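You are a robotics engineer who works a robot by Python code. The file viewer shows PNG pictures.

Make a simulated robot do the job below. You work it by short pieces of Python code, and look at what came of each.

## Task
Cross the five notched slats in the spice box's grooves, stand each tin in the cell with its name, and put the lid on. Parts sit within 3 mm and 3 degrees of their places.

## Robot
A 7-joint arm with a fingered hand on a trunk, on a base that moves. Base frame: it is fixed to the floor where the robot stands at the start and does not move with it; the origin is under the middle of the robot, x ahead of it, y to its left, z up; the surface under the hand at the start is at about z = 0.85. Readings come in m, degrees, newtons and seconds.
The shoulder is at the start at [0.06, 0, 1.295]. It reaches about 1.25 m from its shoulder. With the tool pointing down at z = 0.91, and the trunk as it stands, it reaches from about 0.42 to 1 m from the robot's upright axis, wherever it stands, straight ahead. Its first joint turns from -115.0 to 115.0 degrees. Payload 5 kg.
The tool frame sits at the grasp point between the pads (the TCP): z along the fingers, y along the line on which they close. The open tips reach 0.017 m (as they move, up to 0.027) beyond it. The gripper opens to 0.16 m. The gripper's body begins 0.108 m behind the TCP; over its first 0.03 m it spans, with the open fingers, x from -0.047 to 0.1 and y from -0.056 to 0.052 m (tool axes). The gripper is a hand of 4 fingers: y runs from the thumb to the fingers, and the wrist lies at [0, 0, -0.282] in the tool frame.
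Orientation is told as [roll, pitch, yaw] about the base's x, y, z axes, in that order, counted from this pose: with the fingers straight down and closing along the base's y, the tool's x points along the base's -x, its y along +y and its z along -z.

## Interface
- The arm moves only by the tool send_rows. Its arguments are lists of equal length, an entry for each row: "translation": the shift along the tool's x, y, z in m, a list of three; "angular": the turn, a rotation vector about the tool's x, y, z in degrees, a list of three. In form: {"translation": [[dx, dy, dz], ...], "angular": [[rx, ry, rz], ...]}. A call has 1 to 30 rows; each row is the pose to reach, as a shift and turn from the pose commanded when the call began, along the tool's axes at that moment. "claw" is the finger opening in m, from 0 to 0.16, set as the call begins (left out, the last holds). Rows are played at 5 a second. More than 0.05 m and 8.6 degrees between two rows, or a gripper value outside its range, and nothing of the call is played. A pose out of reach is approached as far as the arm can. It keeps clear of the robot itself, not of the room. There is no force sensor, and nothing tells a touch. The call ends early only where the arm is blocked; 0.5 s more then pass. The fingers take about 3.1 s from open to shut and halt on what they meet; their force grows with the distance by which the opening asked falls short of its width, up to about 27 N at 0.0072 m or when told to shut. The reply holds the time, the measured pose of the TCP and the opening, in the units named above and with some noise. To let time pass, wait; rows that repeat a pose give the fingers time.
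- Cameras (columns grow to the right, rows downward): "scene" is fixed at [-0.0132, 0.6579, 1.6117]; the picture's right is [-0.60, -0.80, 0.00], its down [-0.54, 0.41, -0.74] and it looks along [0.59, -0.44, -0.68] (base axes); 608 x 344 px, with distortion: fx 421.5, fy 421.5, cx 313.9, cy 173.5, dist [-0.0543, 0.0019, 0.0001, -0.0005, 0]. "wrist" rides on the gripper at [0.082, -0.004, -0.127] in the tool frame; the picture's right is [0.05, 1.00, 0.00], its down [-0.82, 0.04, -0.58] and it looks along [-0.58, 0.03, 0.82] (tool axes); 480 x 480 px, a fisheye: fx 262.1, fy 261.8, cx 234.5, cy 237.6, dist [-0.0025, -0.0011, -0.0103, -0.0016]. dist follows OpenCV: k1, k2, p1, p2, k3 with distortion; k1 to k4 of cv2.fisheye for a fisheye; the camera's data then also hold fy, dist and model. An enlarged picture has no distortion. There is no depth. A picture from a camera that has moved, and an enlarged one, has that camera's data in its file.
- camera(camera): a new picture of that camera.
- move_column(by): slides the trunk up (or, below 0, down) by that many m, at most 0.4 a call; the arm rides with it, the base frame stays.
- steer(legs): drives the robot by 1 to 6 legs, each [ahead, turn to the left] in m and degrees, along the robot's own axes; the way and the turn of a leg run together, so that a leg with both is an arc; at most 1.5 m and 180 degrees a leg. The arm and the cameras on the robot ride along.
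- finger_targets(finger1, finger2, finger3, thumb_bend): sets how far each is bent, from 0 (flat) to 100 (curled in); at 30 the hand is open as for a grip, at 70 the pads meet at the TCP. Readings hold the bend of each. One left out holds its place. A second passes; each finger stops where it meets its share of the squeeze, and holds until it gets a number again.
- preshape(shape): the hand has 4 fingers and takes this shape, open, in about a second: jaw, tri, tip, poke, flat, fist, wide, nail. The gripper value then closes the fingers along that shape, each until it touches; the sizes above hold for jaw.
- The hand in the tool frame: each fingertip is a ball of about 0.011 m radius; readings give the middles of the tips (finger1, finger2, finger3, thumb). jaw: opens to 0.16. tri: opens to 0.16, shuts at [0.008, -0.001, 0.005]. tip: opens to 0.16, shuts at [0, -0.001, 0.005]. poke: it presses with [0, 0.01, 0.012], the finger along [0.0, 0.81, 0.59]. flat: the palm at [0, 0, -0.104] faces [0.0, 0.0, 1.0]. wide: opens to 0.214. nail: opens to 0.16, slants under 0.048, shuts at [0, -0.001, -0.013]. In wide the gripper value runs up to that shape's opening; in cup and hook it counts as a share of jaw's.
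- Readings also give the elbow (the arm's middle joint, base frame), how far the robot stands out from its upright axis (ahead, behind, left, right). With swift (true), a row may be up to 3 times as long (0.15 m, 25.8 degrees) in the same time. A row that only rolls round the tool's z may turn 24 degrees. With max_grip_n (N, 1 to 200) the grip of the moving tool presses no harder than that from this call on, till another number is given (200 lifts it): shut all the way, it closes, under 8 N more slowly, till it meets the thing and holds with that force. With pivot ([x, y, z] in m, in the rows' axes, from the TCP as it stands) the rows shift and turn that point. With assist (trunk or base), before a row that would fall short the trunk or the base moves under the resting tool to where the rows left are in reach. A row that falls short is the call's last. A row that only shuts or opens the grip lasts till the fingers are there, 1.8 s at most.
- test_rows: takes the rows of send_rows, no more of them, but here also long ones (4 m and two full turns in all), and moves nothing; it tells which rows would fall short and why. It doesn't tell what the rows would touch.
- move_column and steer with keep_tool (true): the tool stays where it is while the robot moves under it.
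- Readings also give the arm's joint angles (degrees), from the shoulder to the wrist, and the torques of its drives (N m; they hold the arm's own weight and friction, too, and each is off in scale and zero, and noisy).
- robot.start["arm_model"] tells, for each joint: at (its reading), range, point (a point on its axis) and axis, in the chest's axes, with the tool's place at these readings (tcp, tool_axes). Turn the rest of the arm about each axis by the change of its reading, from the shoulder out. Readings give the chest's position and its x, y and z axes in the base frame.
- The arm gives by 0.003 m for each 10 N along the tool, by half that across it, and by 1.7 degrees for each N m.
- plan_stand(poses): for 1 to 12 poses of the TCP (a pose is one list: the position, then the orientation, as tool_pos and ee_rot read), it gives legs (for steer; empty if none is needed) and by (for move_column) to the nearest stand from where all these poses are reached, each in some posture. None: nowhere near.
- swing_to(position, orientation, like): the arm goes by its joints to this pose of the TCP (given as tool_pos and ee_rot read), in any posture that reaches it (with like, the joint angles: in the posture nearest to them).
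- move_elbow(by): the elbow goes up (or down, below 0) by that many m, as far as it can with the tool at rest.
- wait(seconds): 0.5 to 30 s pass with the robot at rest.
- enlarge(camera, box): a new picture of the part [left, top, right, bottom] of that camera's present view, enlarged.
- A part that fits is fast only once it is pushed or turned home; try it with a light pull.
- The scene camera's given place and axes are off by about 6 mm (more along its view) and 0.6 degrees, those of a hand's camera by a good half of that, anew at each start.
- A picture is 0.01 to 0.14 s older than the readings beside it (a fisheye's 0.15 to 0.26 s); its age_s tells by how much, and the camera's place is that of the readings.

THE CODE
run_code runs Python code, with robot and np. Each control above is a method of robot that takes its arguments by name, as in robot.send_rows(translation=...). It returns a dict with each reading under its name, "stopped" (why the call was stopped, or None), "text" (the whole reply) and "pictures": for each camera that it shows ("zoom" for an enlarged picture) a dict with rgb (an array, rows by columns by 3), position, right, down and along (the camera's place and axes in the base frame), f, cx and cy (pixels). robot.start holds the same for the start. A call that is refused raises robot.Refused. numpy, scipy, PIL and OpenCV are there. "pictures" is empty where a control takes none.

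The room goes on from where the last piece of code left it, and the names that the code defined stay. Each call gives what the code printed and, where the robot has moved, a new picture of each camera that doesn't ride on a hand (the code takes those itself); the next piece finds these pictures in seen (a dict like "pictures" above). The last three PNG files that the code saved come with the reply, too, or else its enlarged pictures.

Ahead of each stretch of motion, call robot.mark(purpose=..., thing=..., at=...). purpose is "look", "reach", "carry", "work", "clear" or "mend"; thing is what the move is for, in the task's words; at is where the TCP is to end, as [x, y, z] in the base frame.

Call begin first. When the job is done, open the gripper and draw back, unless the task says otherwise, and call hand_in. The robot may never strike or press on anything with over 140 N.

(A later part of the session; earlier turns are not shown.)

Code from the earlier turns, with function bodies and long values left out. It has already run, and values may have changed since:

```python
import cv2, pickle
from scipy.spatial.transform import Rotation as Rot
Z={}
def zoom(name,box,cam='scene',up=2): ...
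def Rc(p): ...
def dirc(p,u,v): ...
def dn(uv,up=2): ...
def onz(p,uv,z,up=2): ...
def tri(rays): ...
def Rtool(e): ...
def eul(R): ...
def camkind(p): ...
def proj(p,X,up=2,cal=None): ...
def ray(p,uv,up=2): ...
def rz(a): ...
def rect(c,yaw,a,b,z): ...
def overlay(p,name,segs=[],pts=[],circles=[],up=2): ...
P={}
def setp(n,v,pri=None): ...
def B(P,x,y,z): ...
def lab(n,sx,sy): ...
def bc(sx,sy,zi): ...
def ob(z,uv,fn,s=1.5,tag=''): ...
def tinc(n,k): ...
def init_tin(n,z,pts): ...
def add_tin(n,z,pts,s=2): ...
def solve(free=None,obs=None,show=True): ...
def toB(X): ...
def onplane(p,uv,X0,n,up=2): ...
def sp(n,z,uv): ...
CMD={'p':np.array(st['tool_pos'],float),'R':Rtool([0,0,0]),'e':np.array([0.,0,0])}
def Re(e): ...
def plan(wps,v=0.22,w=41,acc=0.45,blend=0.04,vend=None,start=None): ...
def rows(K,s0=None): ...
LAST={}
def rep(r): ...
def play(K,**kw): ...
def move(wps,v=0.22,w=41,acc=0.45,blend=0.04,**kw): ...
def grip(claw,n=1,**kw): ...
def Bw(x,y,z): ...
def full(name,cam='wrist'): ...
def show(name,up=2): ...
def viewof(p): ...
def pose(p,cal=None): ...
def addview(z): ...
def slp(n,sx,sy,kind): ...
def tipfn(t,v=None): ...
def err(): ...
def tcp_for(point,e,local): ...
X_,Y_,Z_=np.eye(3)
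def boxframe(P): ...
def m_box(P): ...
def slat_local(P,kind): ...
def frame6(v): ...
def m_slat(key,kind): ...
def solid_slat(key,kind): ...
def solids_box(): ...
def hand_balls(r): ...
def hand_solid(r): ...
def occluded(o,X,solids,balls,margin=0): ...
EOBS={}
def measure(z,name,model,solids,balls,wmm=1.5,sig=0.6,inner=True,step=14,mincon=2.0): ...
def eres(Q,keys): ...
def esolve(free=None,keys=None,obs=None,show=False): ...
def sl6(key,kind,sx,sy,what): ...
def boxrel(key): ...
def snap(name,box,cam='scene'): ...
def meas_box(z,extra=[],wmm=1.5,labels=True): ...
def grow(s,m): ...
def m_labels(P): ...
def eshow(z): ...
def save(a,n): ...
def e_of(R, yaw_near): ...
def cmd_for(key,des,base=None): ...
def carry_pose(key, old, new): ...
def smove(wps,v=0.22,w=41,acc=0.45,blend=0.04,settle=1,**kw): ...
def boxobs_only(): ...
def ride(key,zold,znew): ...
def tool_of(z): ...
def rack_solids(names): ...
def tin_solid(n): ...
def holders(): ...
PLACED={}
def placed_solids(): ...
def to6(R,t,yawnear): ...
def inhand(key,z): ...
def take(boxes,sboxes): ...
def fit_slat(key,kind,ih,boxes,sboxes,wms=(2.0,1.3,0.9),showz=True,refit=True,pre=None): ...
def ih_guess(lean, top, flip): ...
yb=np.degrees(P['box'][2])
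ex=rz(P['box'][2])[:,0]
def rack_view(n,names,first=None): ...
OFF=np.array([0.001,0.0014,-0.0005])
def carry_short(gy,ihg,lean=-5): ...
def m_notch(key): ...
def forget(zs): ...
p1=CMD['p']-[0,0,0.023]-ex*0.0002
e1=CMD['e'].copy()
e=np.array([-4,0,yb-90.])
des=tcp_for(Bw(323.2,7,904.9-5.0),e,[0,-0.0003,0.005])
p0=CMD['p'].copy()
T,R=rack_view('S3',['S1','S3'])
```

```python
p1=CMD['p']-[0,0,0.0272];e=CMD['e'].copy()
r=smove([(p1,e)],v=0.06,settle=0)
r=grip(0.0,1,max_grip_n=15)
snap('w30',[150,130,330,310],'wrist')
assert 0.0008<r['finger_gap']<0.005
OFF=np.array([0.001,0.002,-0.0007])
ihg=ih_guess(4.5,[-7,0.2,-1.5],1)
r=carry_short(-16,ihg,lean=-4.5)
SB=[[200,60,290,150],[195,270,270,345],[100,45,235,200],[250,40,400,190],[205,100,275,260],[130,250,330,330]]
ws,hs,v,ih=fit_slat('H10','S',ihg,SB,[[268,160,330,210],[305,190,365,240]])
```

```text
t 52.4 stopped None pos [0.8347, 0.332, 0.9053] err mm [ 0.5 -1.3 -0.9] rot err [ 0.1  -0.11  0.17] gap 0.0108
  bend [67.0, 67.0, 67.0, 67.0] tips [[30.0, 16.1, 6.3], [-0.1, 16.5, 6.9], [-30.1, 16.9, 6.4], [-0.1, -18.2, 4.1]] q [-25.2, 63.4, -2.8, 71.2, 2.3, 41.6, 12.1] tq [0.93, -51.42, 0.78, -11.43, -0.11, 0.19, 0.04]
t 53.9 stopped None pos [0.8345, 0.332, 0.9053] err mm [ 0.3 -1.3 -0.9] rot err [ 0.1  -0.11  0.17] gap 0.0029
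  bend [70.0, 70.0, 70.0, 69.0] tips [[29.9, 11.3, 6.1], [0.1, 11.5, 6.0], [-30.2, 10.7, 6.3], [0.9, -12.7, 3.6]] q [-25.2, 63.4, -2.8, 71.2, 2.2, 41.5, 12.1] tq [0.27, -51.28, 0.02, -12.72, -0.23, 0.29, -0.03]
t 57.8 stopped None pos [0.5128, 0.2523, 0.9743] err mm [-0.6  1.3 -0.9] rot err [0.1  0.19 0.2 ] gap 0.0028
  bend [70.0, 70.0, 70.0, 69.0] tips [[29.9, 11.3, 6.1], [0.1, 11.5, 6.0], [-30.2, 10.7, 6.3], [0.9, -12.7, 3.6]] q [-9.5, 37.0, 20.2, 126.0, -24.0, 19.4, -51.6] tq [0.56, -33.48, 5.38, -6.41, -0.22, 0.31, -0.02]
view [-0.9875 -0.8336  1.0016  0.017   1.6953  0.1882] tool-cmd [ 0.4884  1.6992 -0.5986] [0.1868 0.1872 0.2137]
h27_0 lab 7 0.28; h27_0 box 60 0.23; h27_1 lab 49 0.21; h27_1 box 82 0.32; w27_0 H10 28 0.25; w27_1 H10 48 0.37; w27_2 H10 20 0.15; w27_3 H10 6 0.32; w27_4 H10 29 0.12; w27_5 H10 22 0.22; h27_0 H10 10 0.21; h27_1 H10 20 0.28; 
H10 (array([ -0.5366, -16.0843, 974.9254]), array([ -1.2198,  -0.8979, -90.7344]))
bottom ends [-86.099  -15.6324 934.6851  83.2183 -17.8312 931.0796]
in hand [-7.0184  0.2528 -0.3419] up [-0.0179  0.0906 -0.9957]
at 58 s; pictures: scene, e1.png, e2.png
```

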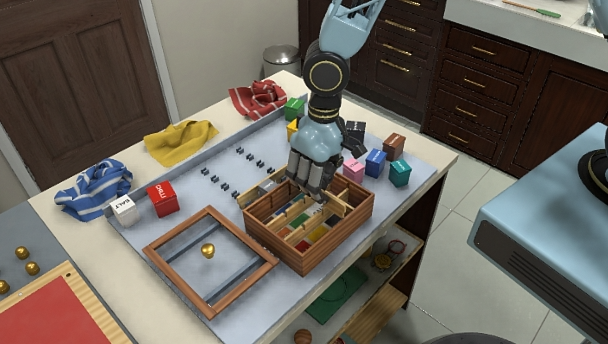

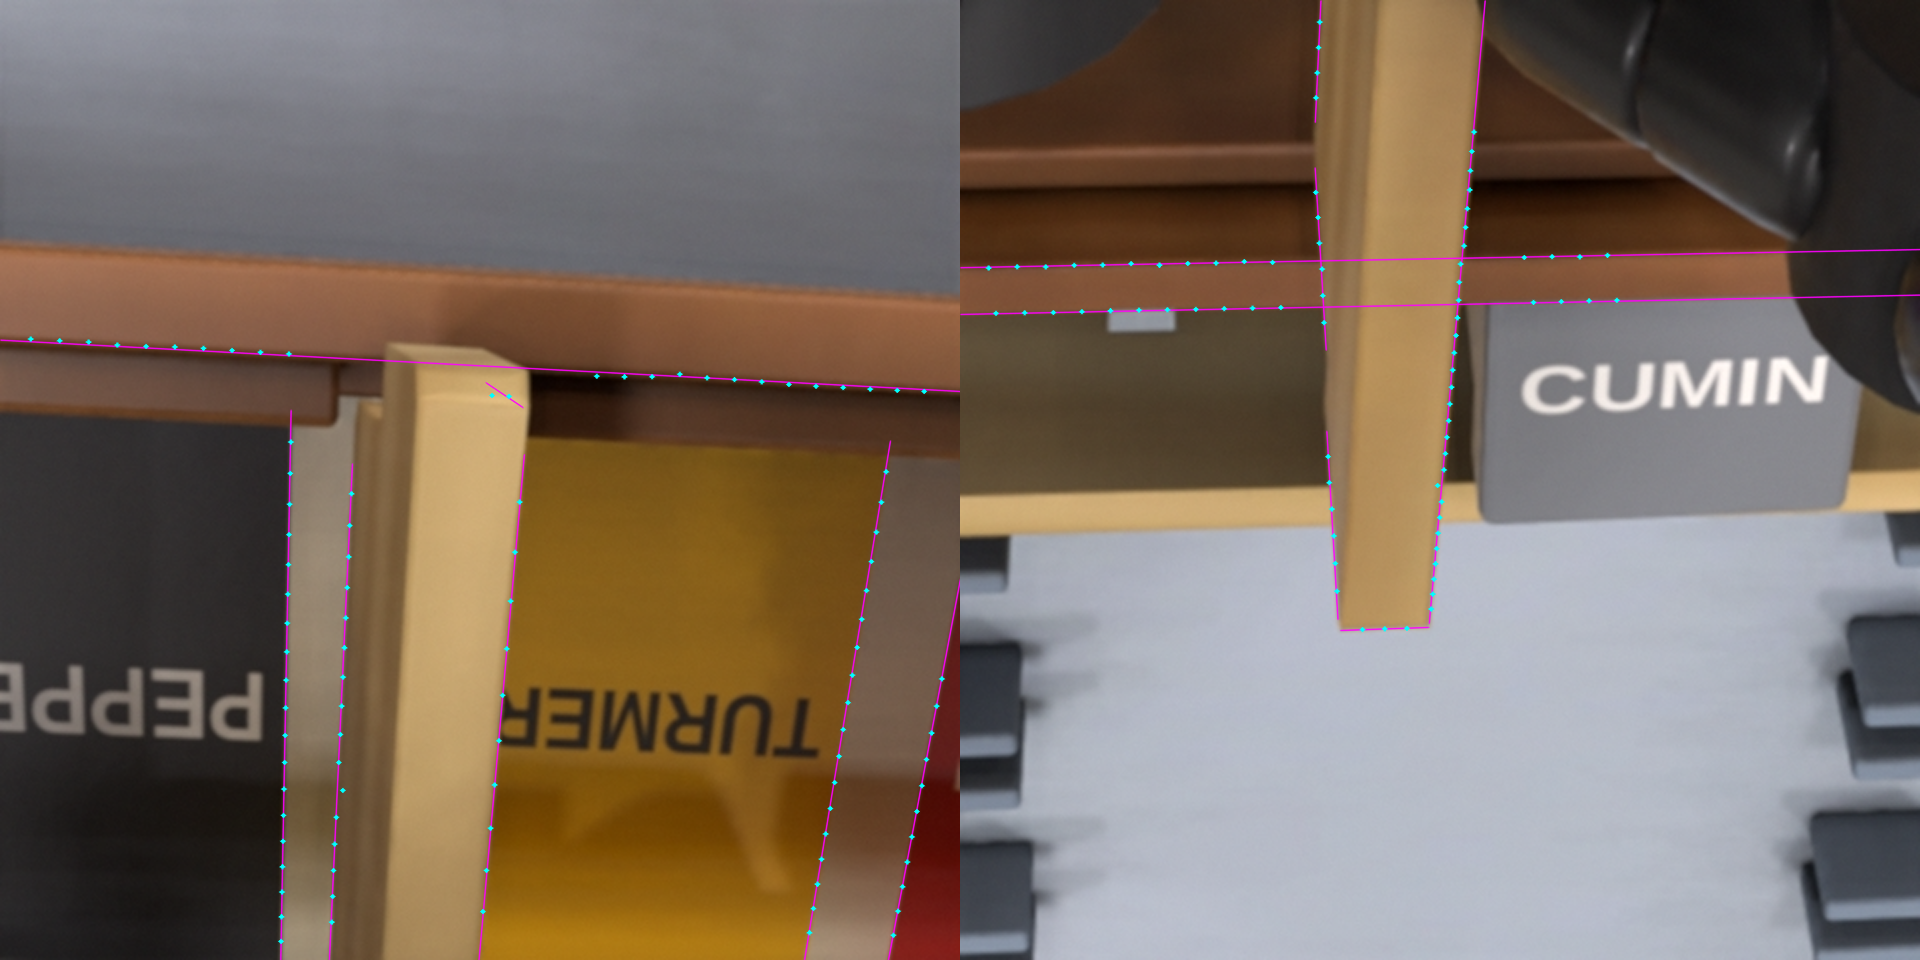

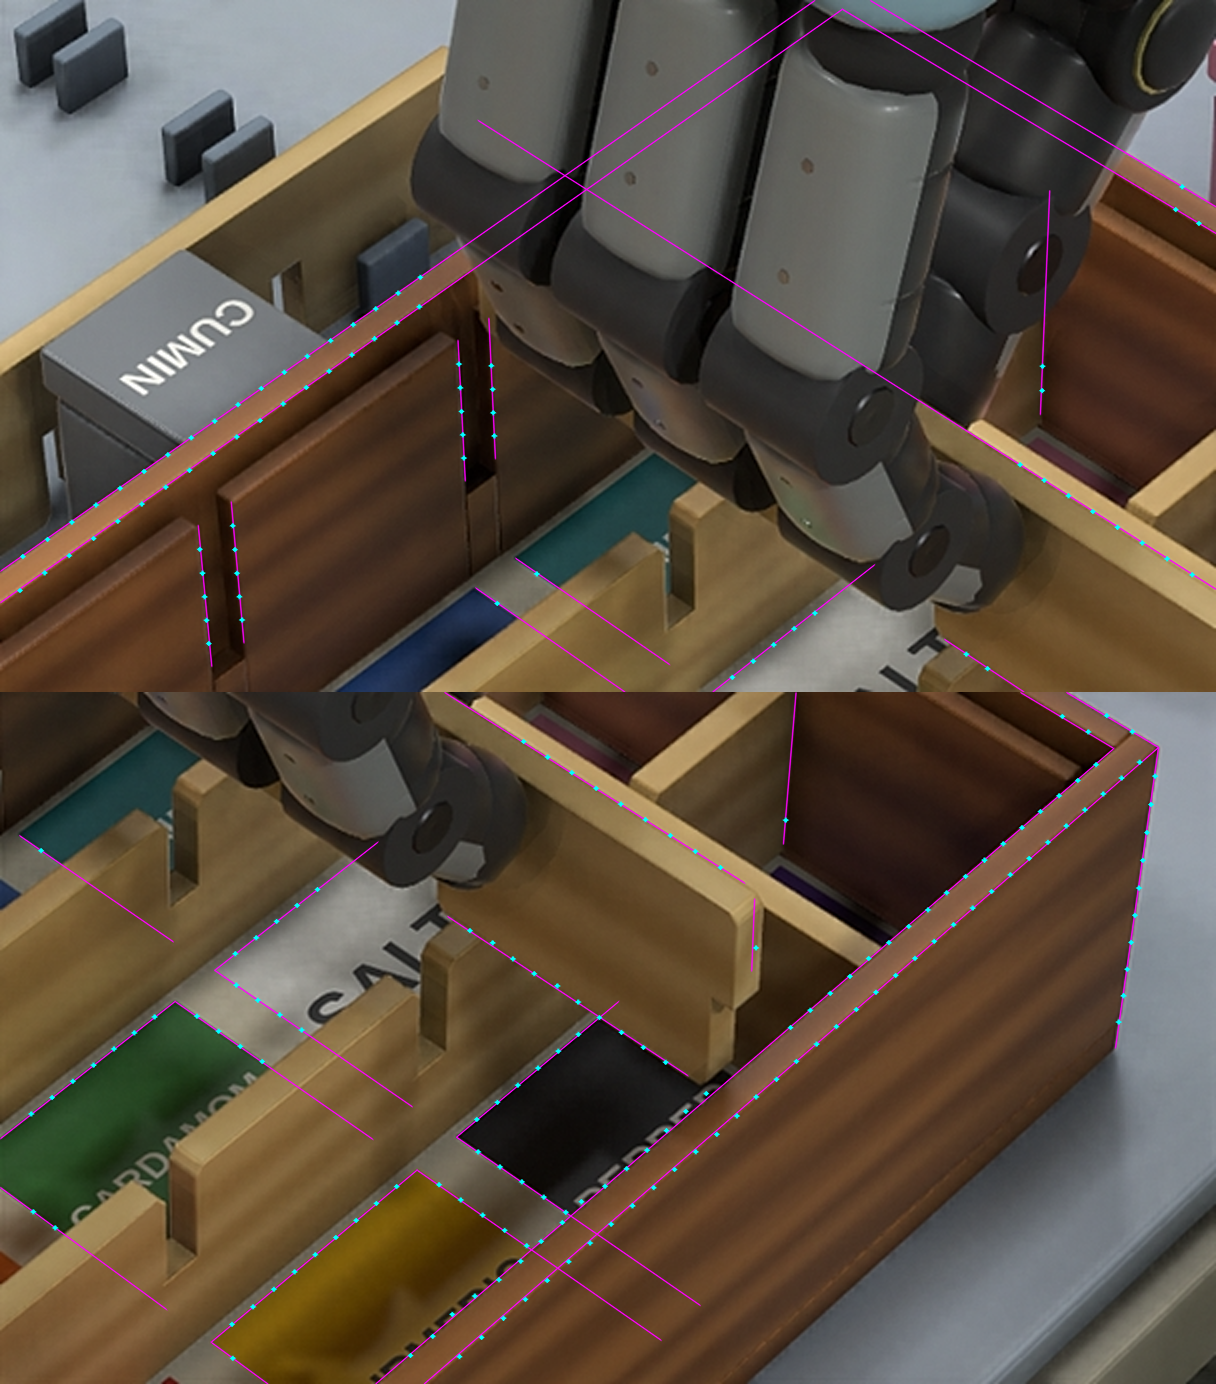

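```python
_sl=slat_local
def slat_local(P,kind):
    E,N=_sl(P,kind)
    if kind=='S':
        t=P['sd'][1];L=P['sd'][3]
        E=np.vstack([E,[[[-t/2,s*L/2,-0.0205],[t/2,s*L/2,-0.0205]] for s in(-1,1)]]);N=np.vstack([N,[[s*Y_,-Z_] for s in(-1,1)]])
    return E,N
forget(ws+hs)
ws,hs,v,ih=fit_slat('H10','S',ih_guess(5.2,[-5.2,0.2,-0.5],1),None,None,pre=(ws,hs,v),wms=(1.5,1.0,0.7))
```

```text
view [-0.9955 -0.8354  0.9996  0.0248  1.6629  0.185 ] tool-cmd [ 0.4846  1.6982 -0.5978] [0.1866 0.1852 0.2138]
h27_0 lab 7 0.28; h27_0 box 60 0.23; h27_1 lab 49 0.21; h27_1 box 82 0.32; w27_0 H10 33 0.19; w27_1 H10 48 0.1; w27_2 H10 23 0.11; w27_3 H10 8 0.17; w27_4 H10 28 0.11; w27_5 H10 23 0.17; h27_0 H10 10 0.22; h27_1 H10 23 0.19; 
H10 (array([ -2.2899, -16.1134, 975.4429]), array([ -0.6913,  -0.8765, -90.7808]))
bottom ends [-87.4769 -15.5881 934.4149  81.8648 -17.9115 932.3715]
in hand [-5.2674  0.2564 -0.8534] up [-0.0087  0.0903 -0.9959]
at 58 s; pictures: e1.png, e2.png
```

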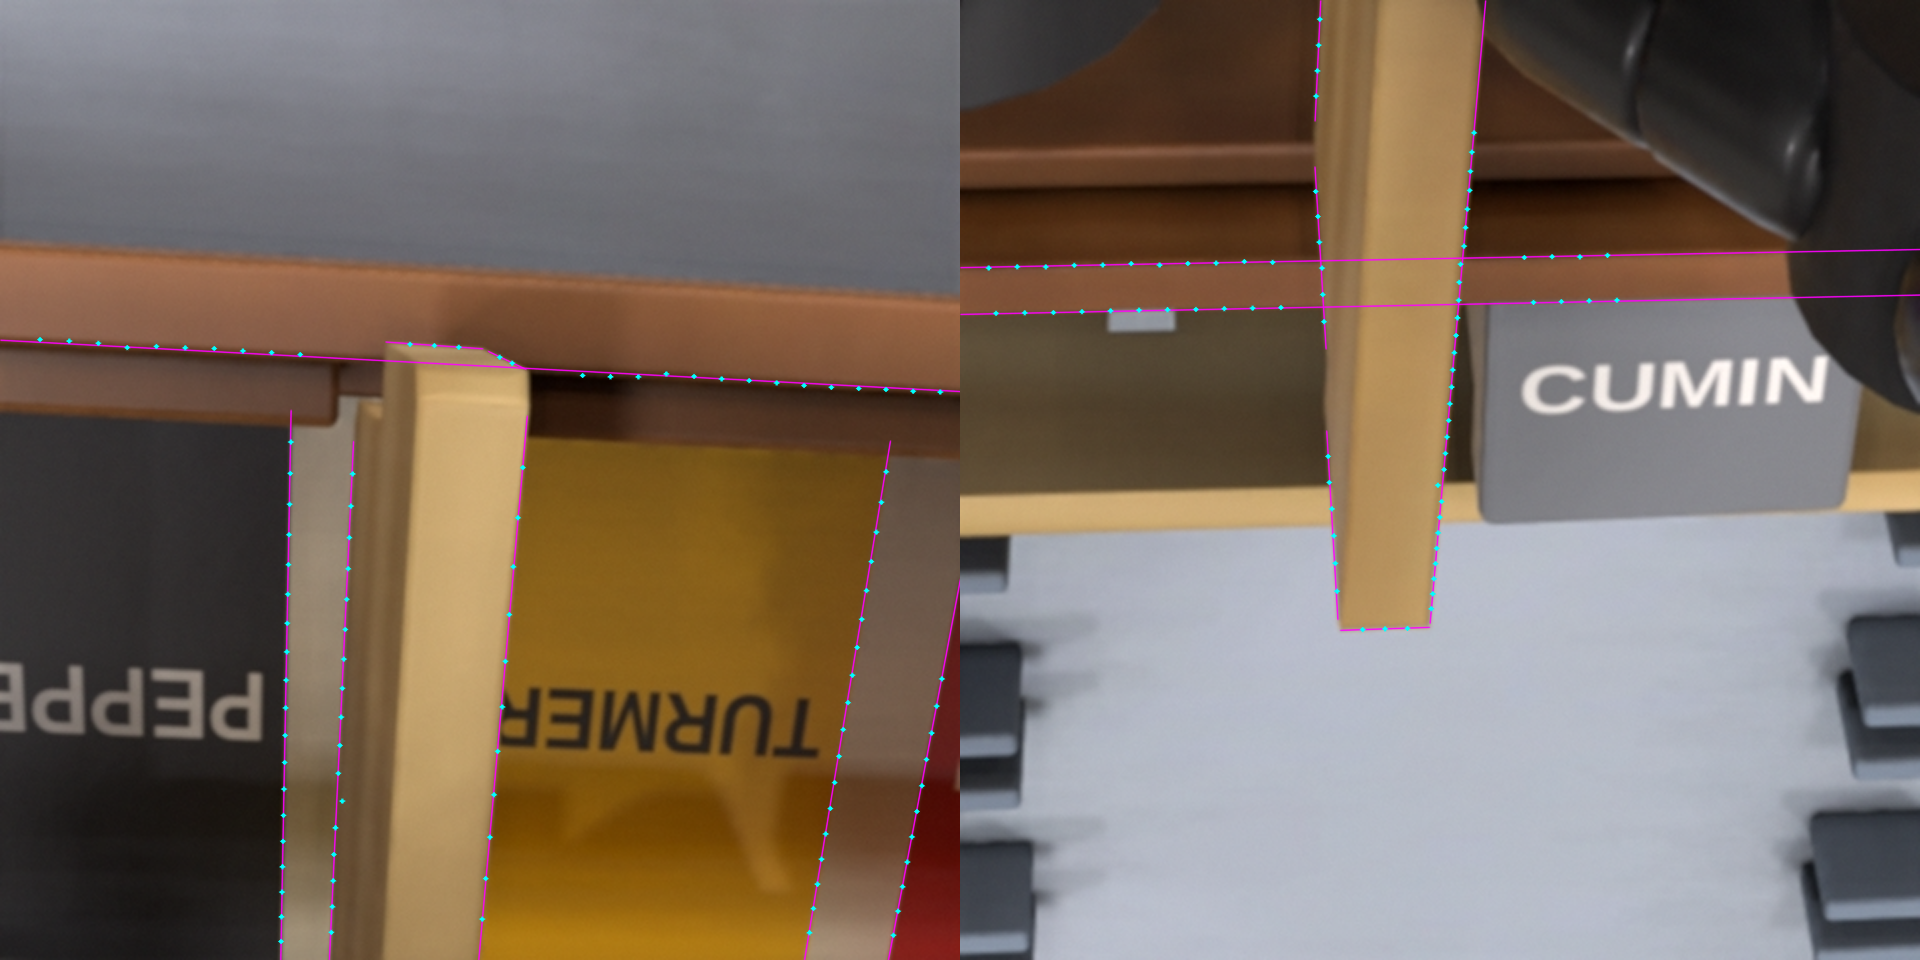

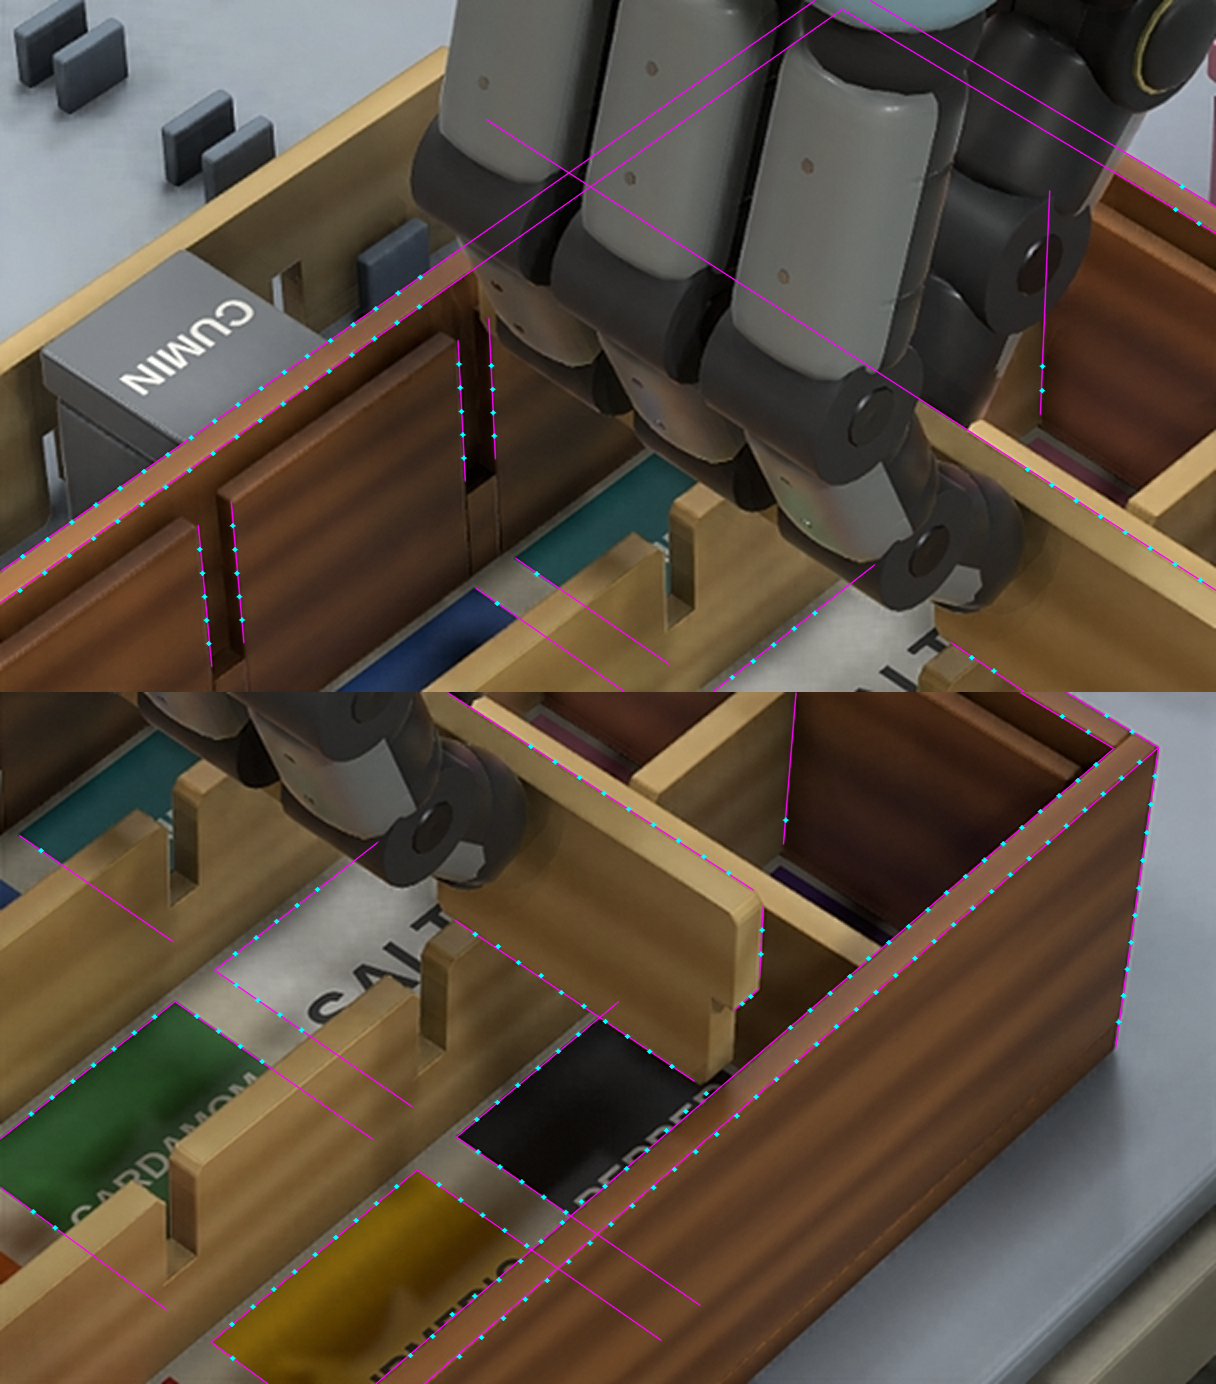

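```python
def lower_short(key,gy,ztop):
    p1,e1=cmd_for(key,np.r_[Bw(-0.1,gy,ztop),0,0,P['box'][2]-np.pi/2]);print(p1,e1)
    d=CMD['p'][2]-p1[2]
    return smove([(p1+[0,0,d-0.001],e1),(p1,e1)],v=0.025,w=6,blend=0.001,settle=2)
r=lower_short('H10',-16.0,957.5)
HB=[[268,160,330,210],[305,190,365,240]]
ws,hs,v,ih=fit_slat('H11','S',ih,SB,HB,wms=(0.9,0.7))
```

```text
[0.5156 0.2515 0.9571] [-5.3668 -0.7042 11.089 ]
t 59.6 stopped None pos [0.5165, 0.2516, 0.9566] err mm [ 0.9  0.1 -0.5] rot err [ 0.17  0.01 -0.04] gap 0.0028
  bend [70.0, 70.0, 70.0, 69.0] tips [[29.9, 11.3, 6.1], [0.1, 11.5, 6.0], [-30.2, 10.7, 6.3], [0.9, -12.7, 3.6]] q [-10.1, 38.8, 18.9, 126.1, -25.5, 16.1, -51.8] tq [1.08, -33.34, 5.11, -5.77, -0.18, 0.39, 0.04]
view [-1.6278  0.3747 -0.2961 -0.1302  0.5439 -0.6705] tool-cmd [ 0.5604  1.0506 -0.5532] [ 0.173  -0.0405  0.0309]
h28_0 lab 5 0.28; h28_0 box 50 0.26; h28_1 lab 44 0.2; h28_1 box 82 0.36; w28_0 H11 33 0.16; w28_1 H11 47 0.13; w28_2 H11 22 0.19; w28_3 H11 8 0.42; w28_4 H11 27 0.16; w28_5 H11 23 0.15; h28_0 H11 7 0.42; h28_1 H11 22 0.1; 
H11 (array([ -0.174 , -16.6753, 957.7443]), array([  0.3535,   0.0142, -89.8469]))
bottom ends [-84.5976 -16.8904 915.1649  84.7685 -16.438  916.2099]
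in hand [-5.2268  0.2565 -1.066 ] up [-0.0068  0.0904 -0.9959]
at 60 s; pictures: scene, e1.png, e2.png
```

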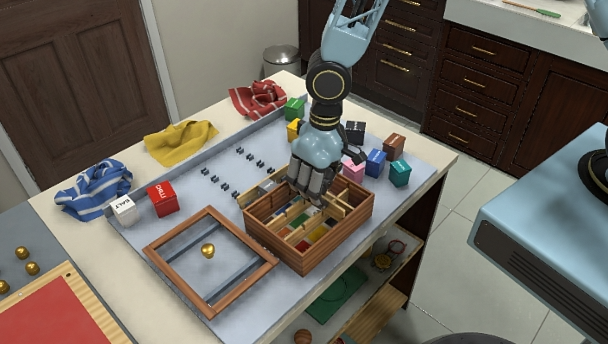

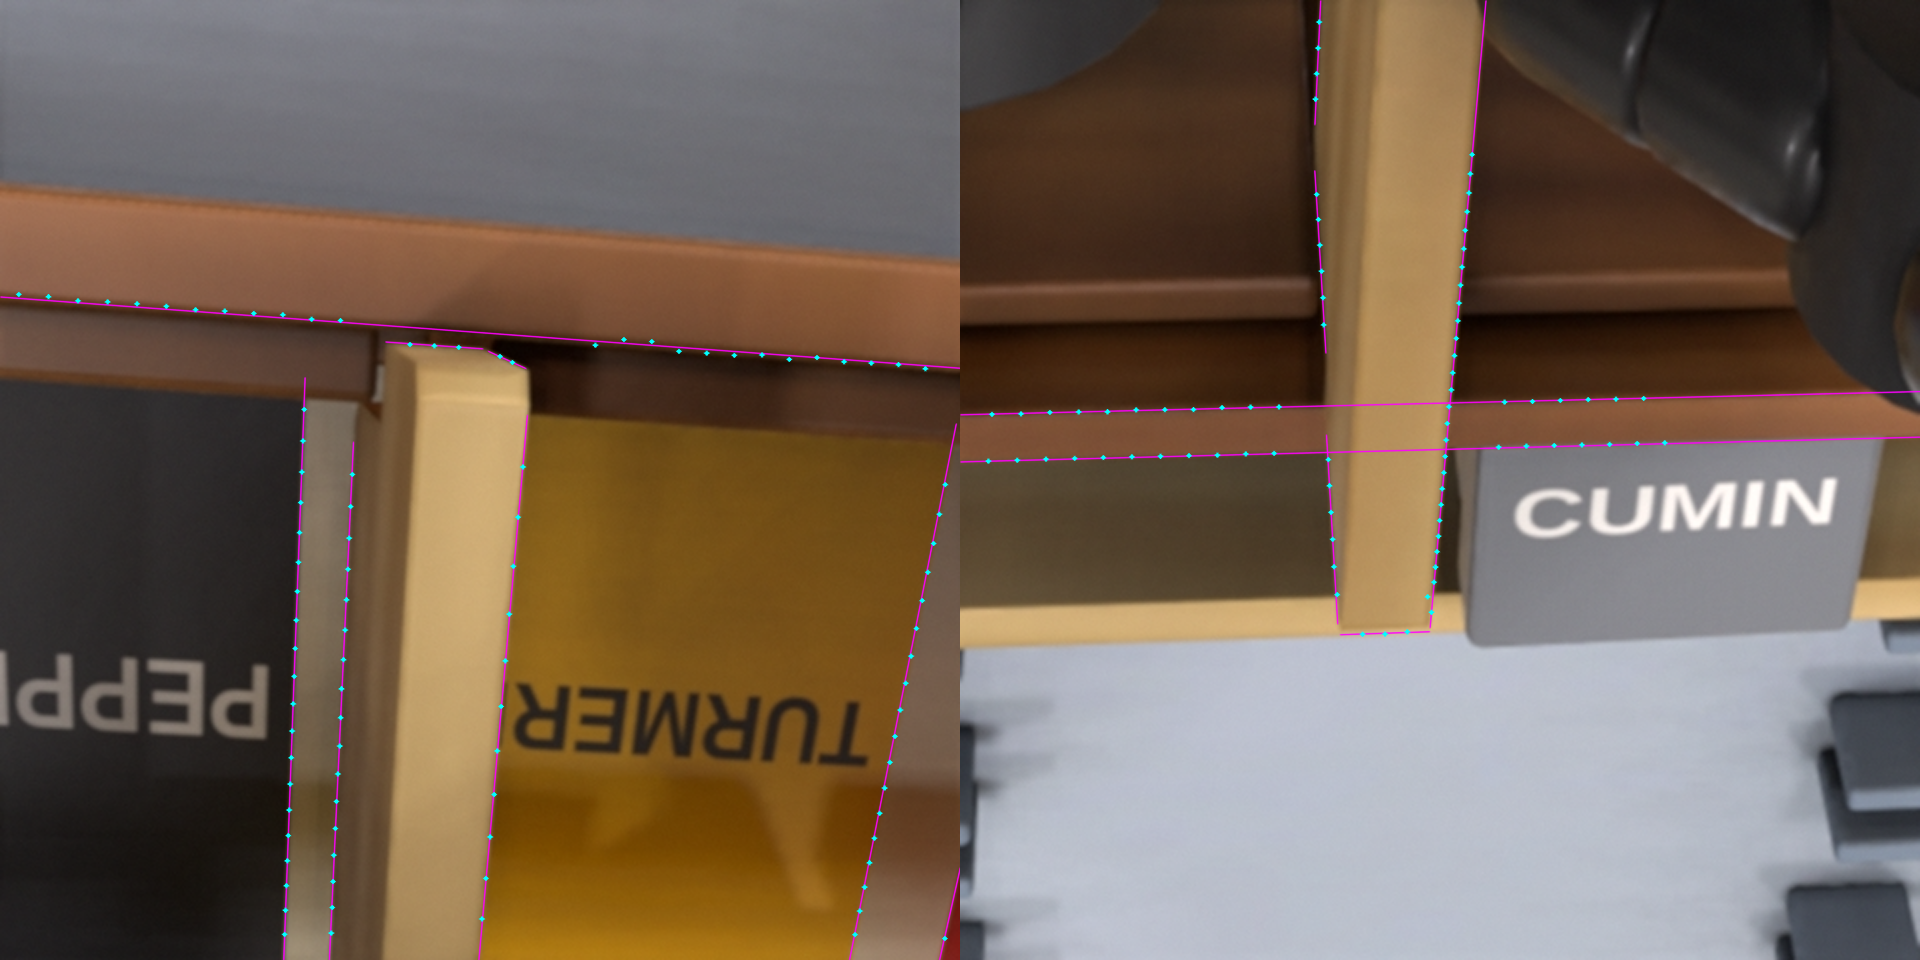

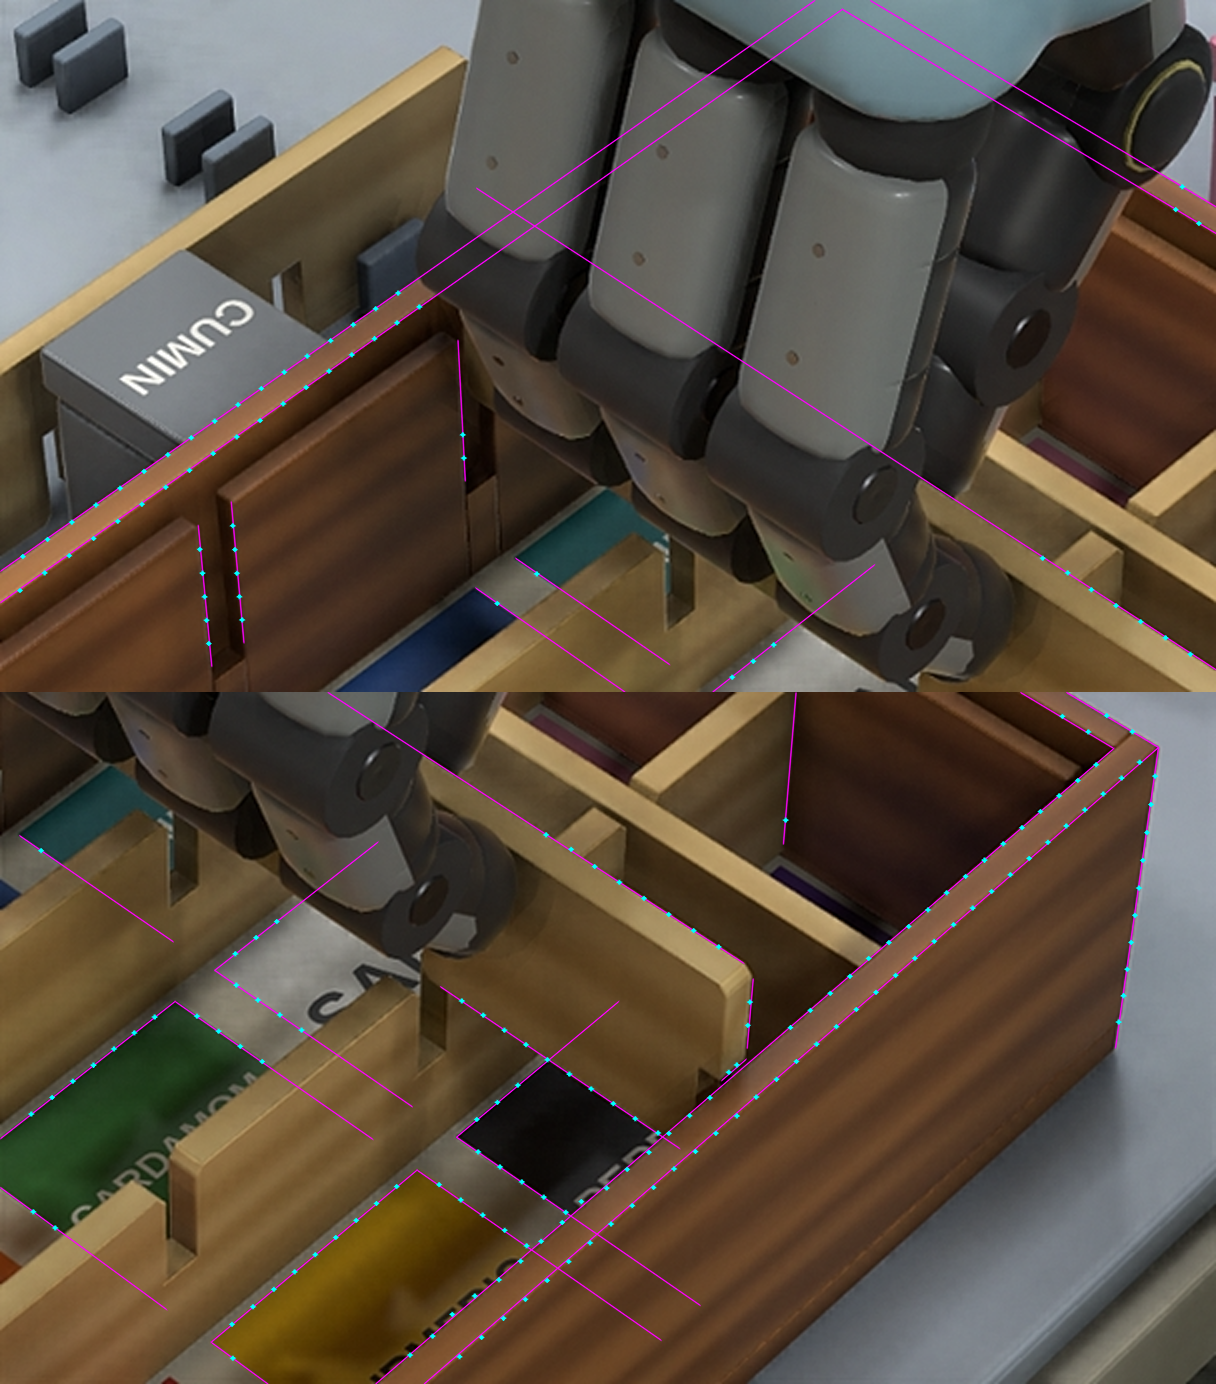

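```python
def insert_short(key,gy,dz):
    p1,e1=cmd_for(key,np.r_[Bw(-0.1,gy,P[key][2]*1000),0,0,P['box'][2]-np.pi/2]);e1[1]=CMD['e'][1]+0.5*(e1[1]-CMD['e'][1])
    ds=[0.0005,0.002,0.004,0.0065,0.0095,0.0135,0.019,0.025,dz-0.001,dz,dz]
    return play(np.array([np.r_[p1-[0,0,d],e1] for d in ds]))
r=insert_short('H11',-16.0,0.030)
snap('w31a',[200,60,290,150],'wrist');snap('w31b',[195,270,270,345],'wrist')
save(np.hstack([cv2.resize(Z[z]['rgb'],None,fx=2,fy=2) for z in ['w31a','w31b']]),'e1')
```

```text
t 61.9 stopped None pos [0.5167, 0.2534, 0.9257] err mm [ 1.2  1.2 -1.5] rot err [-0.04 -0.08  0.09] gap 0.0019
  bend [70.0, 70.0, 70.0, 69.0] tips [[29.9, 11.3, 6.1], [0.1, 11.5, 6.0], [-30.7, 9.6, 5.9], [0.9, -12.7, 3.6]] q [-12.1, 42.2, 16.5, 125.4, -26.5, 13.2, -50.8] tq [-0.08, -35.27, 4.51, -5.12, -0.16, 0.15, 0.08]
at 62 s; pictures: scene, e1.png
```

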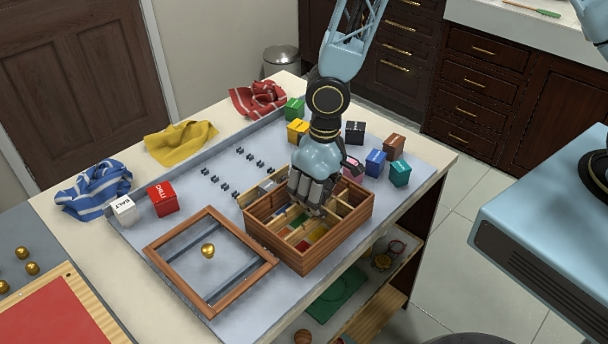

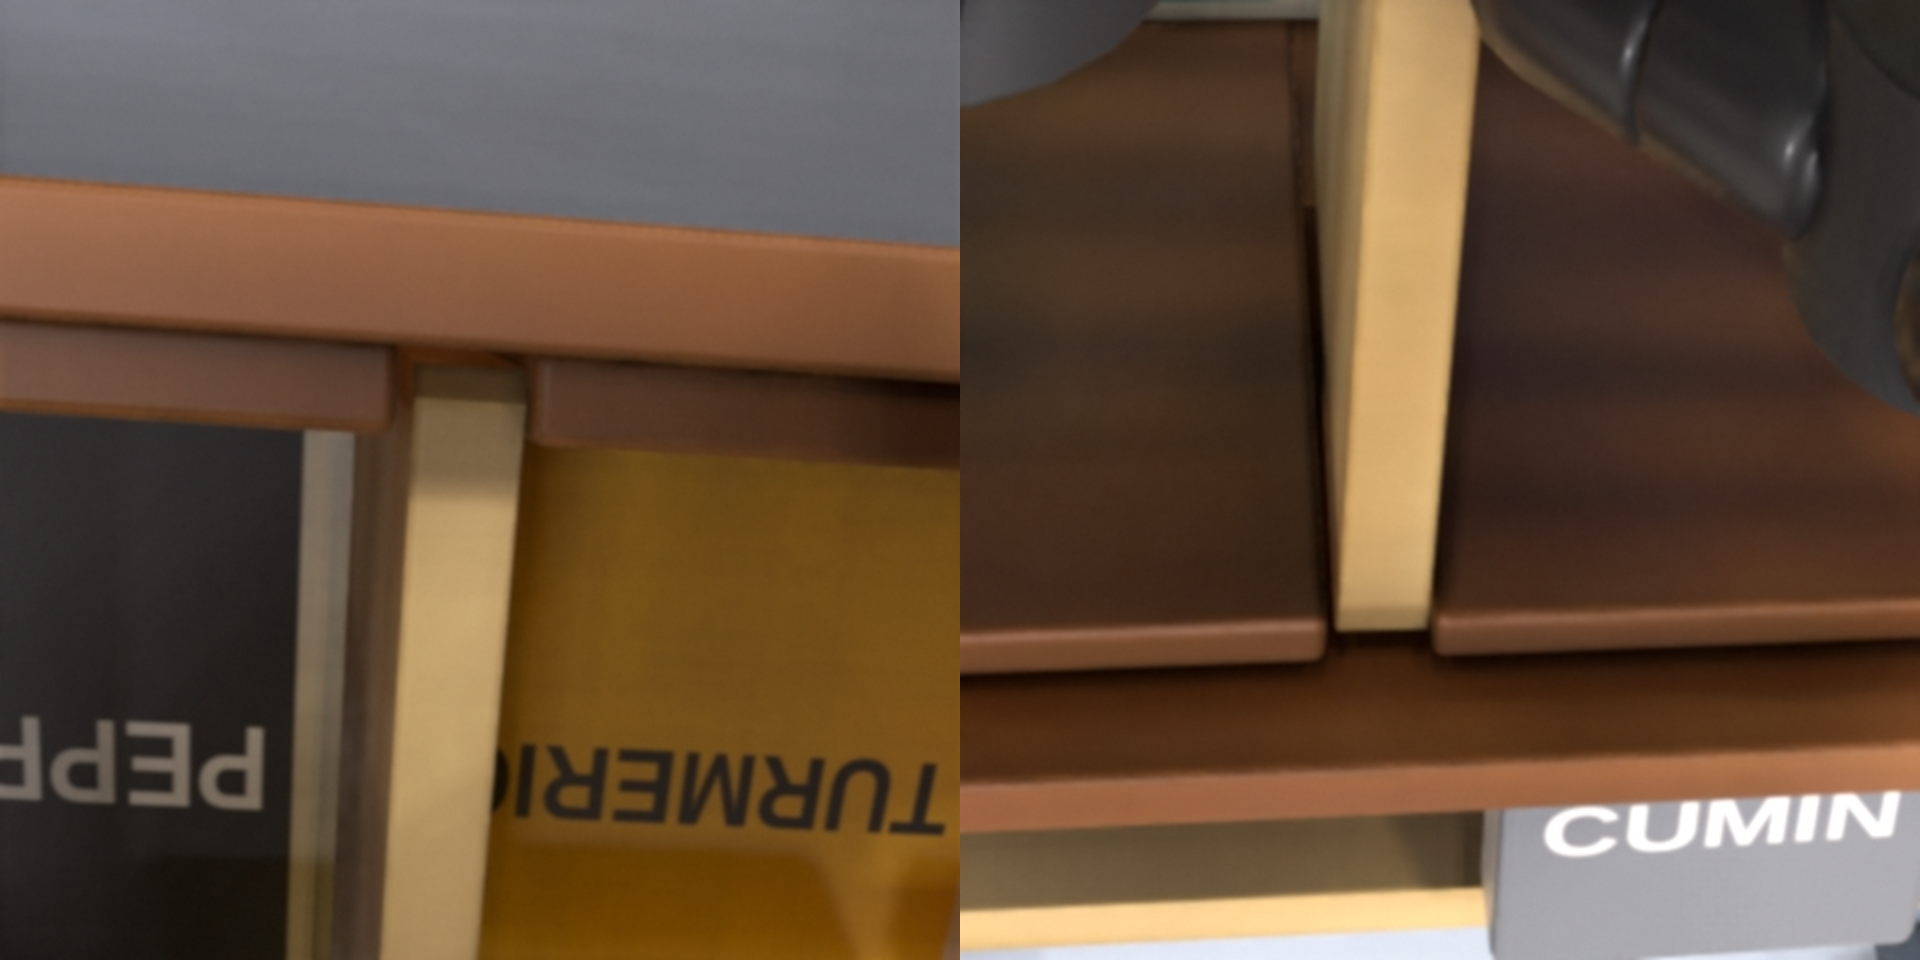

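```python
robot.mark(purpose='clear',thing='short notched slat',at=list(map(float,CMD['p']+[0,0,0.05])))
r=grip(0.0115,1)
P['PS2']=np.r_[Bw(0,-16,913.2),0,0,P['box'][2]-np.pi/2];PLACED['PS2']='S'
c=P['CUMIN'];print(toB(rect(c[:2],c[2],c[3],c[4],0.918))*1000)
e=np.array([-1,0,yb-90.])
des=tcp_for(Bw(155.2,-23,904.9-5.0),e,[0,-0.0003,0.005])
robot.mark(purpose='reach',thing='short notched slat',at=list(map(float,des)))
p0=CMD['p'].copy();OFF80=np.array([0.0012,0,-0.0005])
r=smove([([p0[0],p0[1],0.985],CMD['e']),([des[0],des[1],0.98],e),(des+[0,0,0.033]-OFF80,e)],v=0.2,blend=[(0.03,0.04),(0.03,0.03)],settle=2)
P['RS1'][3:5]=0
ws,hs,v=take([[150,110,330,290],[170,15,310,155],[170,240,300,350],[30,60,200,260],[40,200,180,320]],[[238,155,380,240]])
for wm in [2.5,1.4,0.9]:
    for z in ws:
        measure(z,'RS1',m_slat('RS1','S'),rack_solids(['S1'])+solids_box()+[grow(tin_solid('CUMIN'),0.002)]+holders(),hand_balls(LAST),wm,inner=False)
        meas_box(z,placed_solids()+[grow(tin_solid('CUMIN'),0.002)],wm)
    esolve([v],[k for k in EOBS if k[0] in ws],[])
T,R=tool_of(ws[0]);print('view',P[v]*1000,'tool-cmd',(T-CMD['p'])*1000,Rot.from_matrix(CMD['R'].T@R).as_rotvec(degrees=True))
save(np.hstack([eshow(ws[0]),eshow(ws[3])]),'e1');show(hs[0]);forget(ws)
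print((des+[0,0,0.033]-T)*1000)
```

```text
t 63.4 stopped None pos [0.5167, 0.2536, 0.9257] err mm [ 1.2  1.4 -1.5] rot err [-0.04 -0.08  0.09] gap 0.0102
  bend [68.0, 68.0, 67.0, 68.0] tips [[29.7, 14.9, 6.3], [-0.3, 15.5, 6.5], [-29.9, 16.0, 6.3], [0.1, -17.3, 4.4]] q [-12.1, 42.2, 16.4, 125.4, -26.5, 13.2, -50.7] tq [0.87, -35.21, 4.46, -5.66, -0.11, 0.33, -0.03]
[[140.0418  30.7614 918.    ]
 [102.4617  29.6642 918.    ]
 [103.4613  -4.5718 918.    ]
 [141.0413  -3.4746 918.    ]]
t 67.2 stopped None pos [0.6727, 0.2755, 0.9393] err mm [-1.6  0.3  0.9] rot err [-0.   -0.    0.18] gap 0.0106
  bend [67.0, 67.0, 67.0, 68.0] tips [[29.8, 15.8, 6.1], [-0.3, 15.5, 6.5], [-29.9, 16.0, 6.3], [0.1, -17.3, 4.4]] q [-26.8, 48.0, -3.4, 101.9, 4.9, 29.2, 10.2] tq [0.27, -41.85, 1.03, -9.05, -0.18, 0.14, -0.08]
view [ 0.7396 -0.3299 -1.3391 -0.3108  1.2178 -0.9605] tool-cmd [ 0.5628  0.5092 -0.7131] [0.136  0.1112 0.2412]
[ 0.6372 -0.5092  0.2131]
at 67 s; pictures: scene, e1.png, h29_0.png
```

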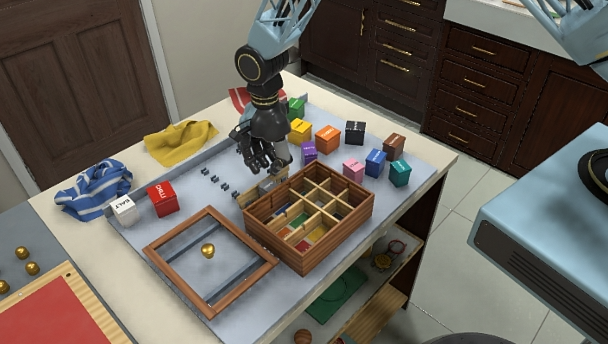

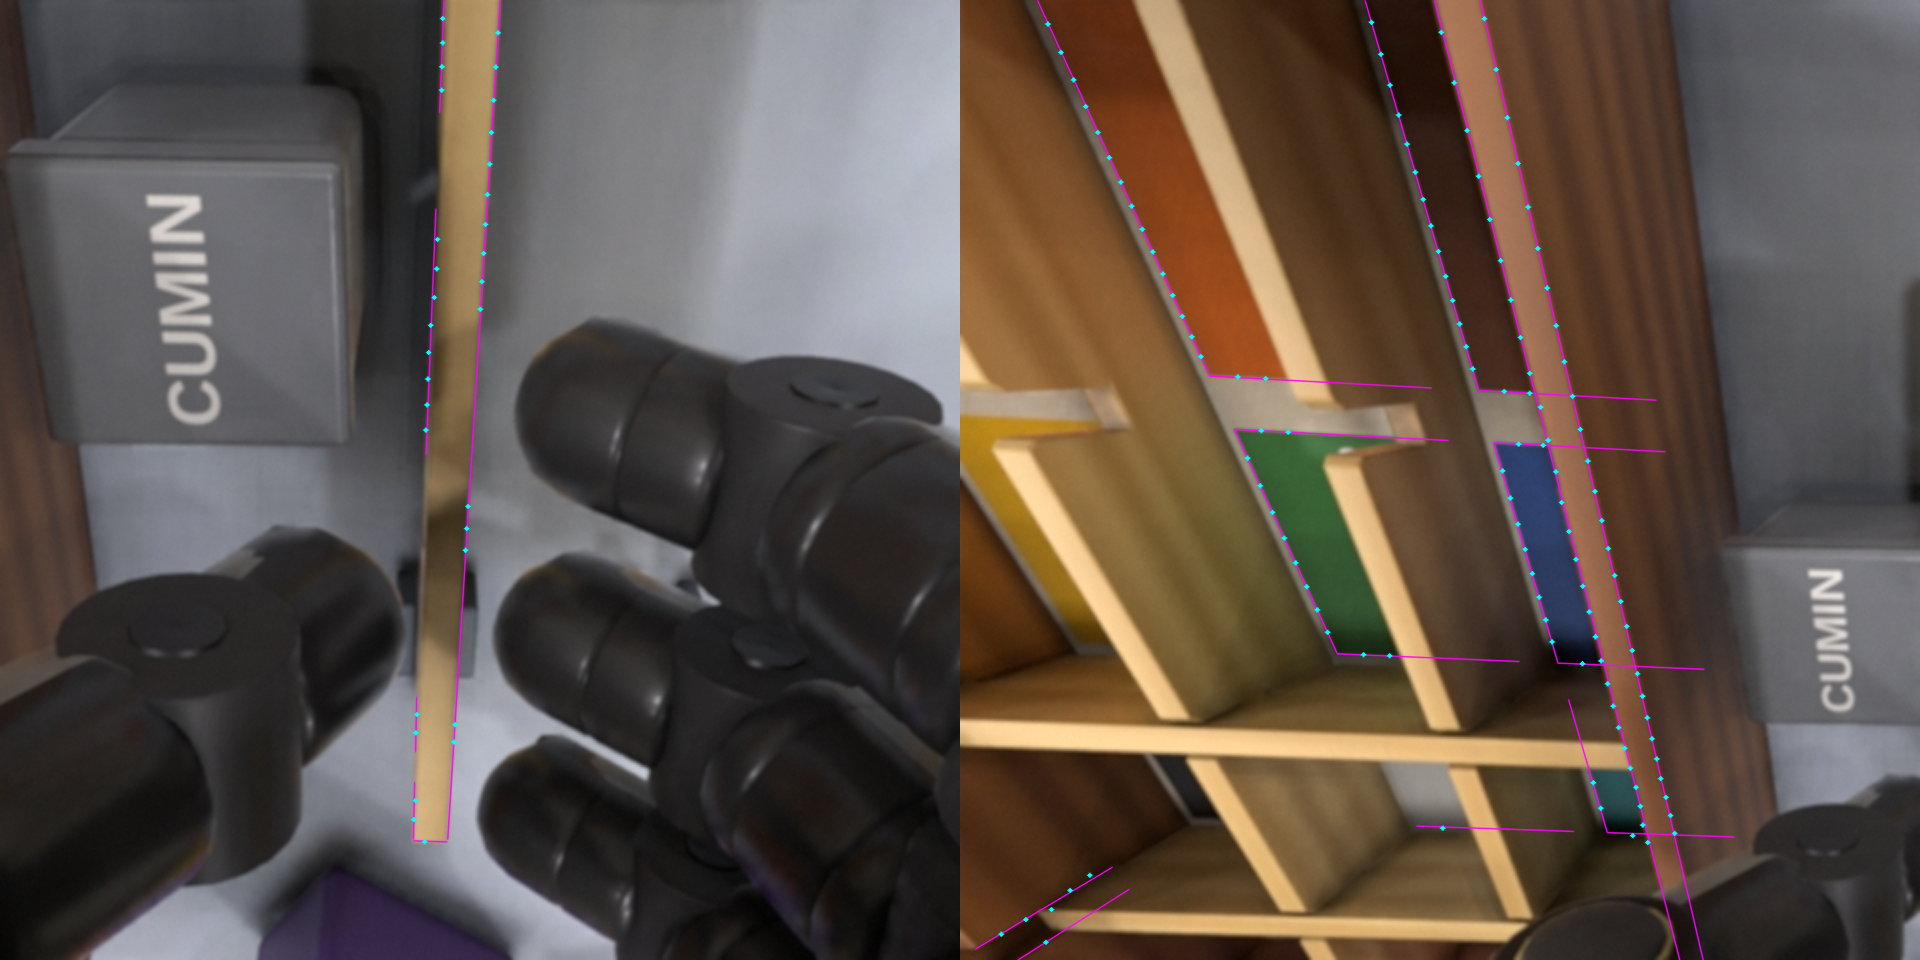

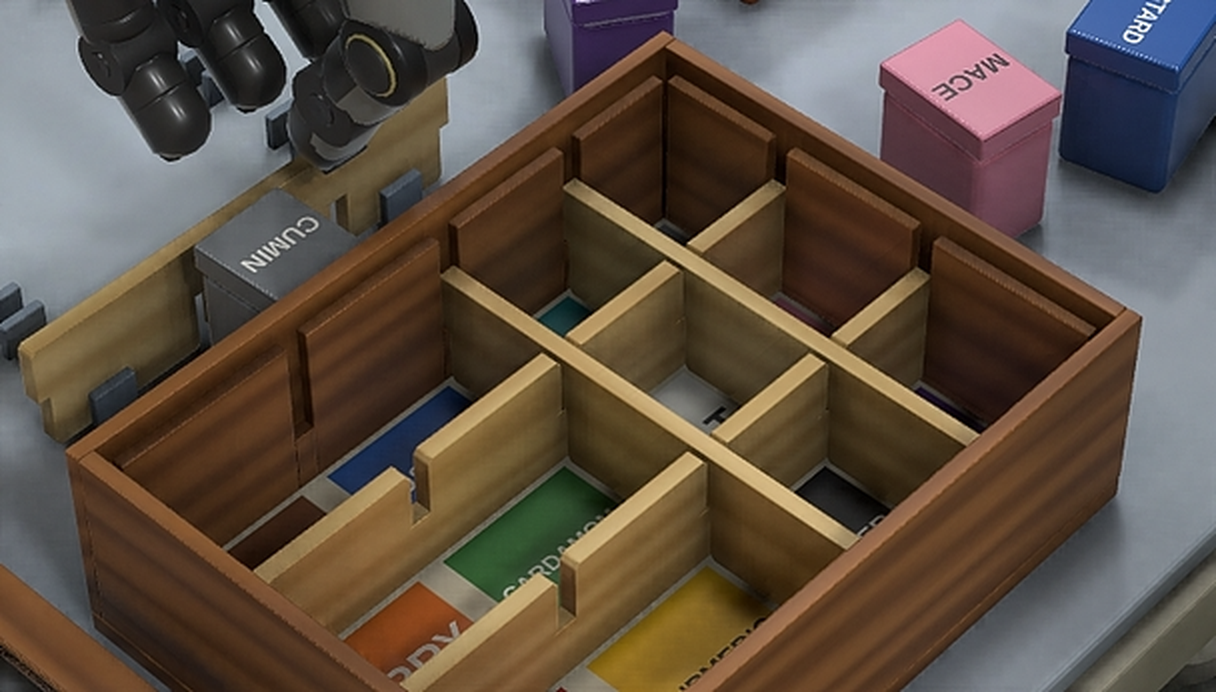

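```python
p1=des-(T-CMD['p']);e=CMD['e'].copy()
r=smove([(p1+[0,0,0.02],e),(p1,e)],v=0.05,blend=0.008,settle=0)
r=grip(0.0,1,max_grip_n=15)
snap('w32',[60,130,330,340],'wrist');show('w32');zoom('h32',[238,140,330,210])
```

```text
t 68.2 stopped None pos [0.6745, 0.2747, 0.9052] err mm [-0.4 -0.  -0.4] rot err [-0.   -0.    0.18] gap 0.0106
  bend [67.0, 67.0, 67.0, 68.0] tips [[29.8, 15.8, 6.1], [-0.3, 15.5, 6.5], [-29.9, 16.0, 6.3], [0.1, -17.3, 4.4]] q [-26.5, 51.0, -3.1, 101.2, 5.0, 26.9, 10.0] tq [1.66, -43.43, 1.01, -9.13, -0.1, 0.27, -0.13]
t 69.5 stopped None pos [0.6754, 0.2753, 0.905] err mm [ 0.5  0.6 -0.6] rot err [-0.   -0.    0.18] gap 0.0023
  bend [70.0, 69.0, 69.0, 70.0] tips [[29.0, 12.1, 5.8], [-0.2, 11.7, 6.0], [-29.7, 11.7, 6.2], [-0.5, -12.7, 3.6]] q [-26.5, 51.1, -3.1, 101.2, 5.0, 26.8, 10.0] tq [0.88, -42.67, 0.23, -8.31, -0.14, 0.4, 0.05]
h32 (346, 608, 3) 2077.9 451.5 165.4 4.93 times; it has an f, cx and cy of its own
at 70 s; pictures: scene, w32.png, h32.png
```

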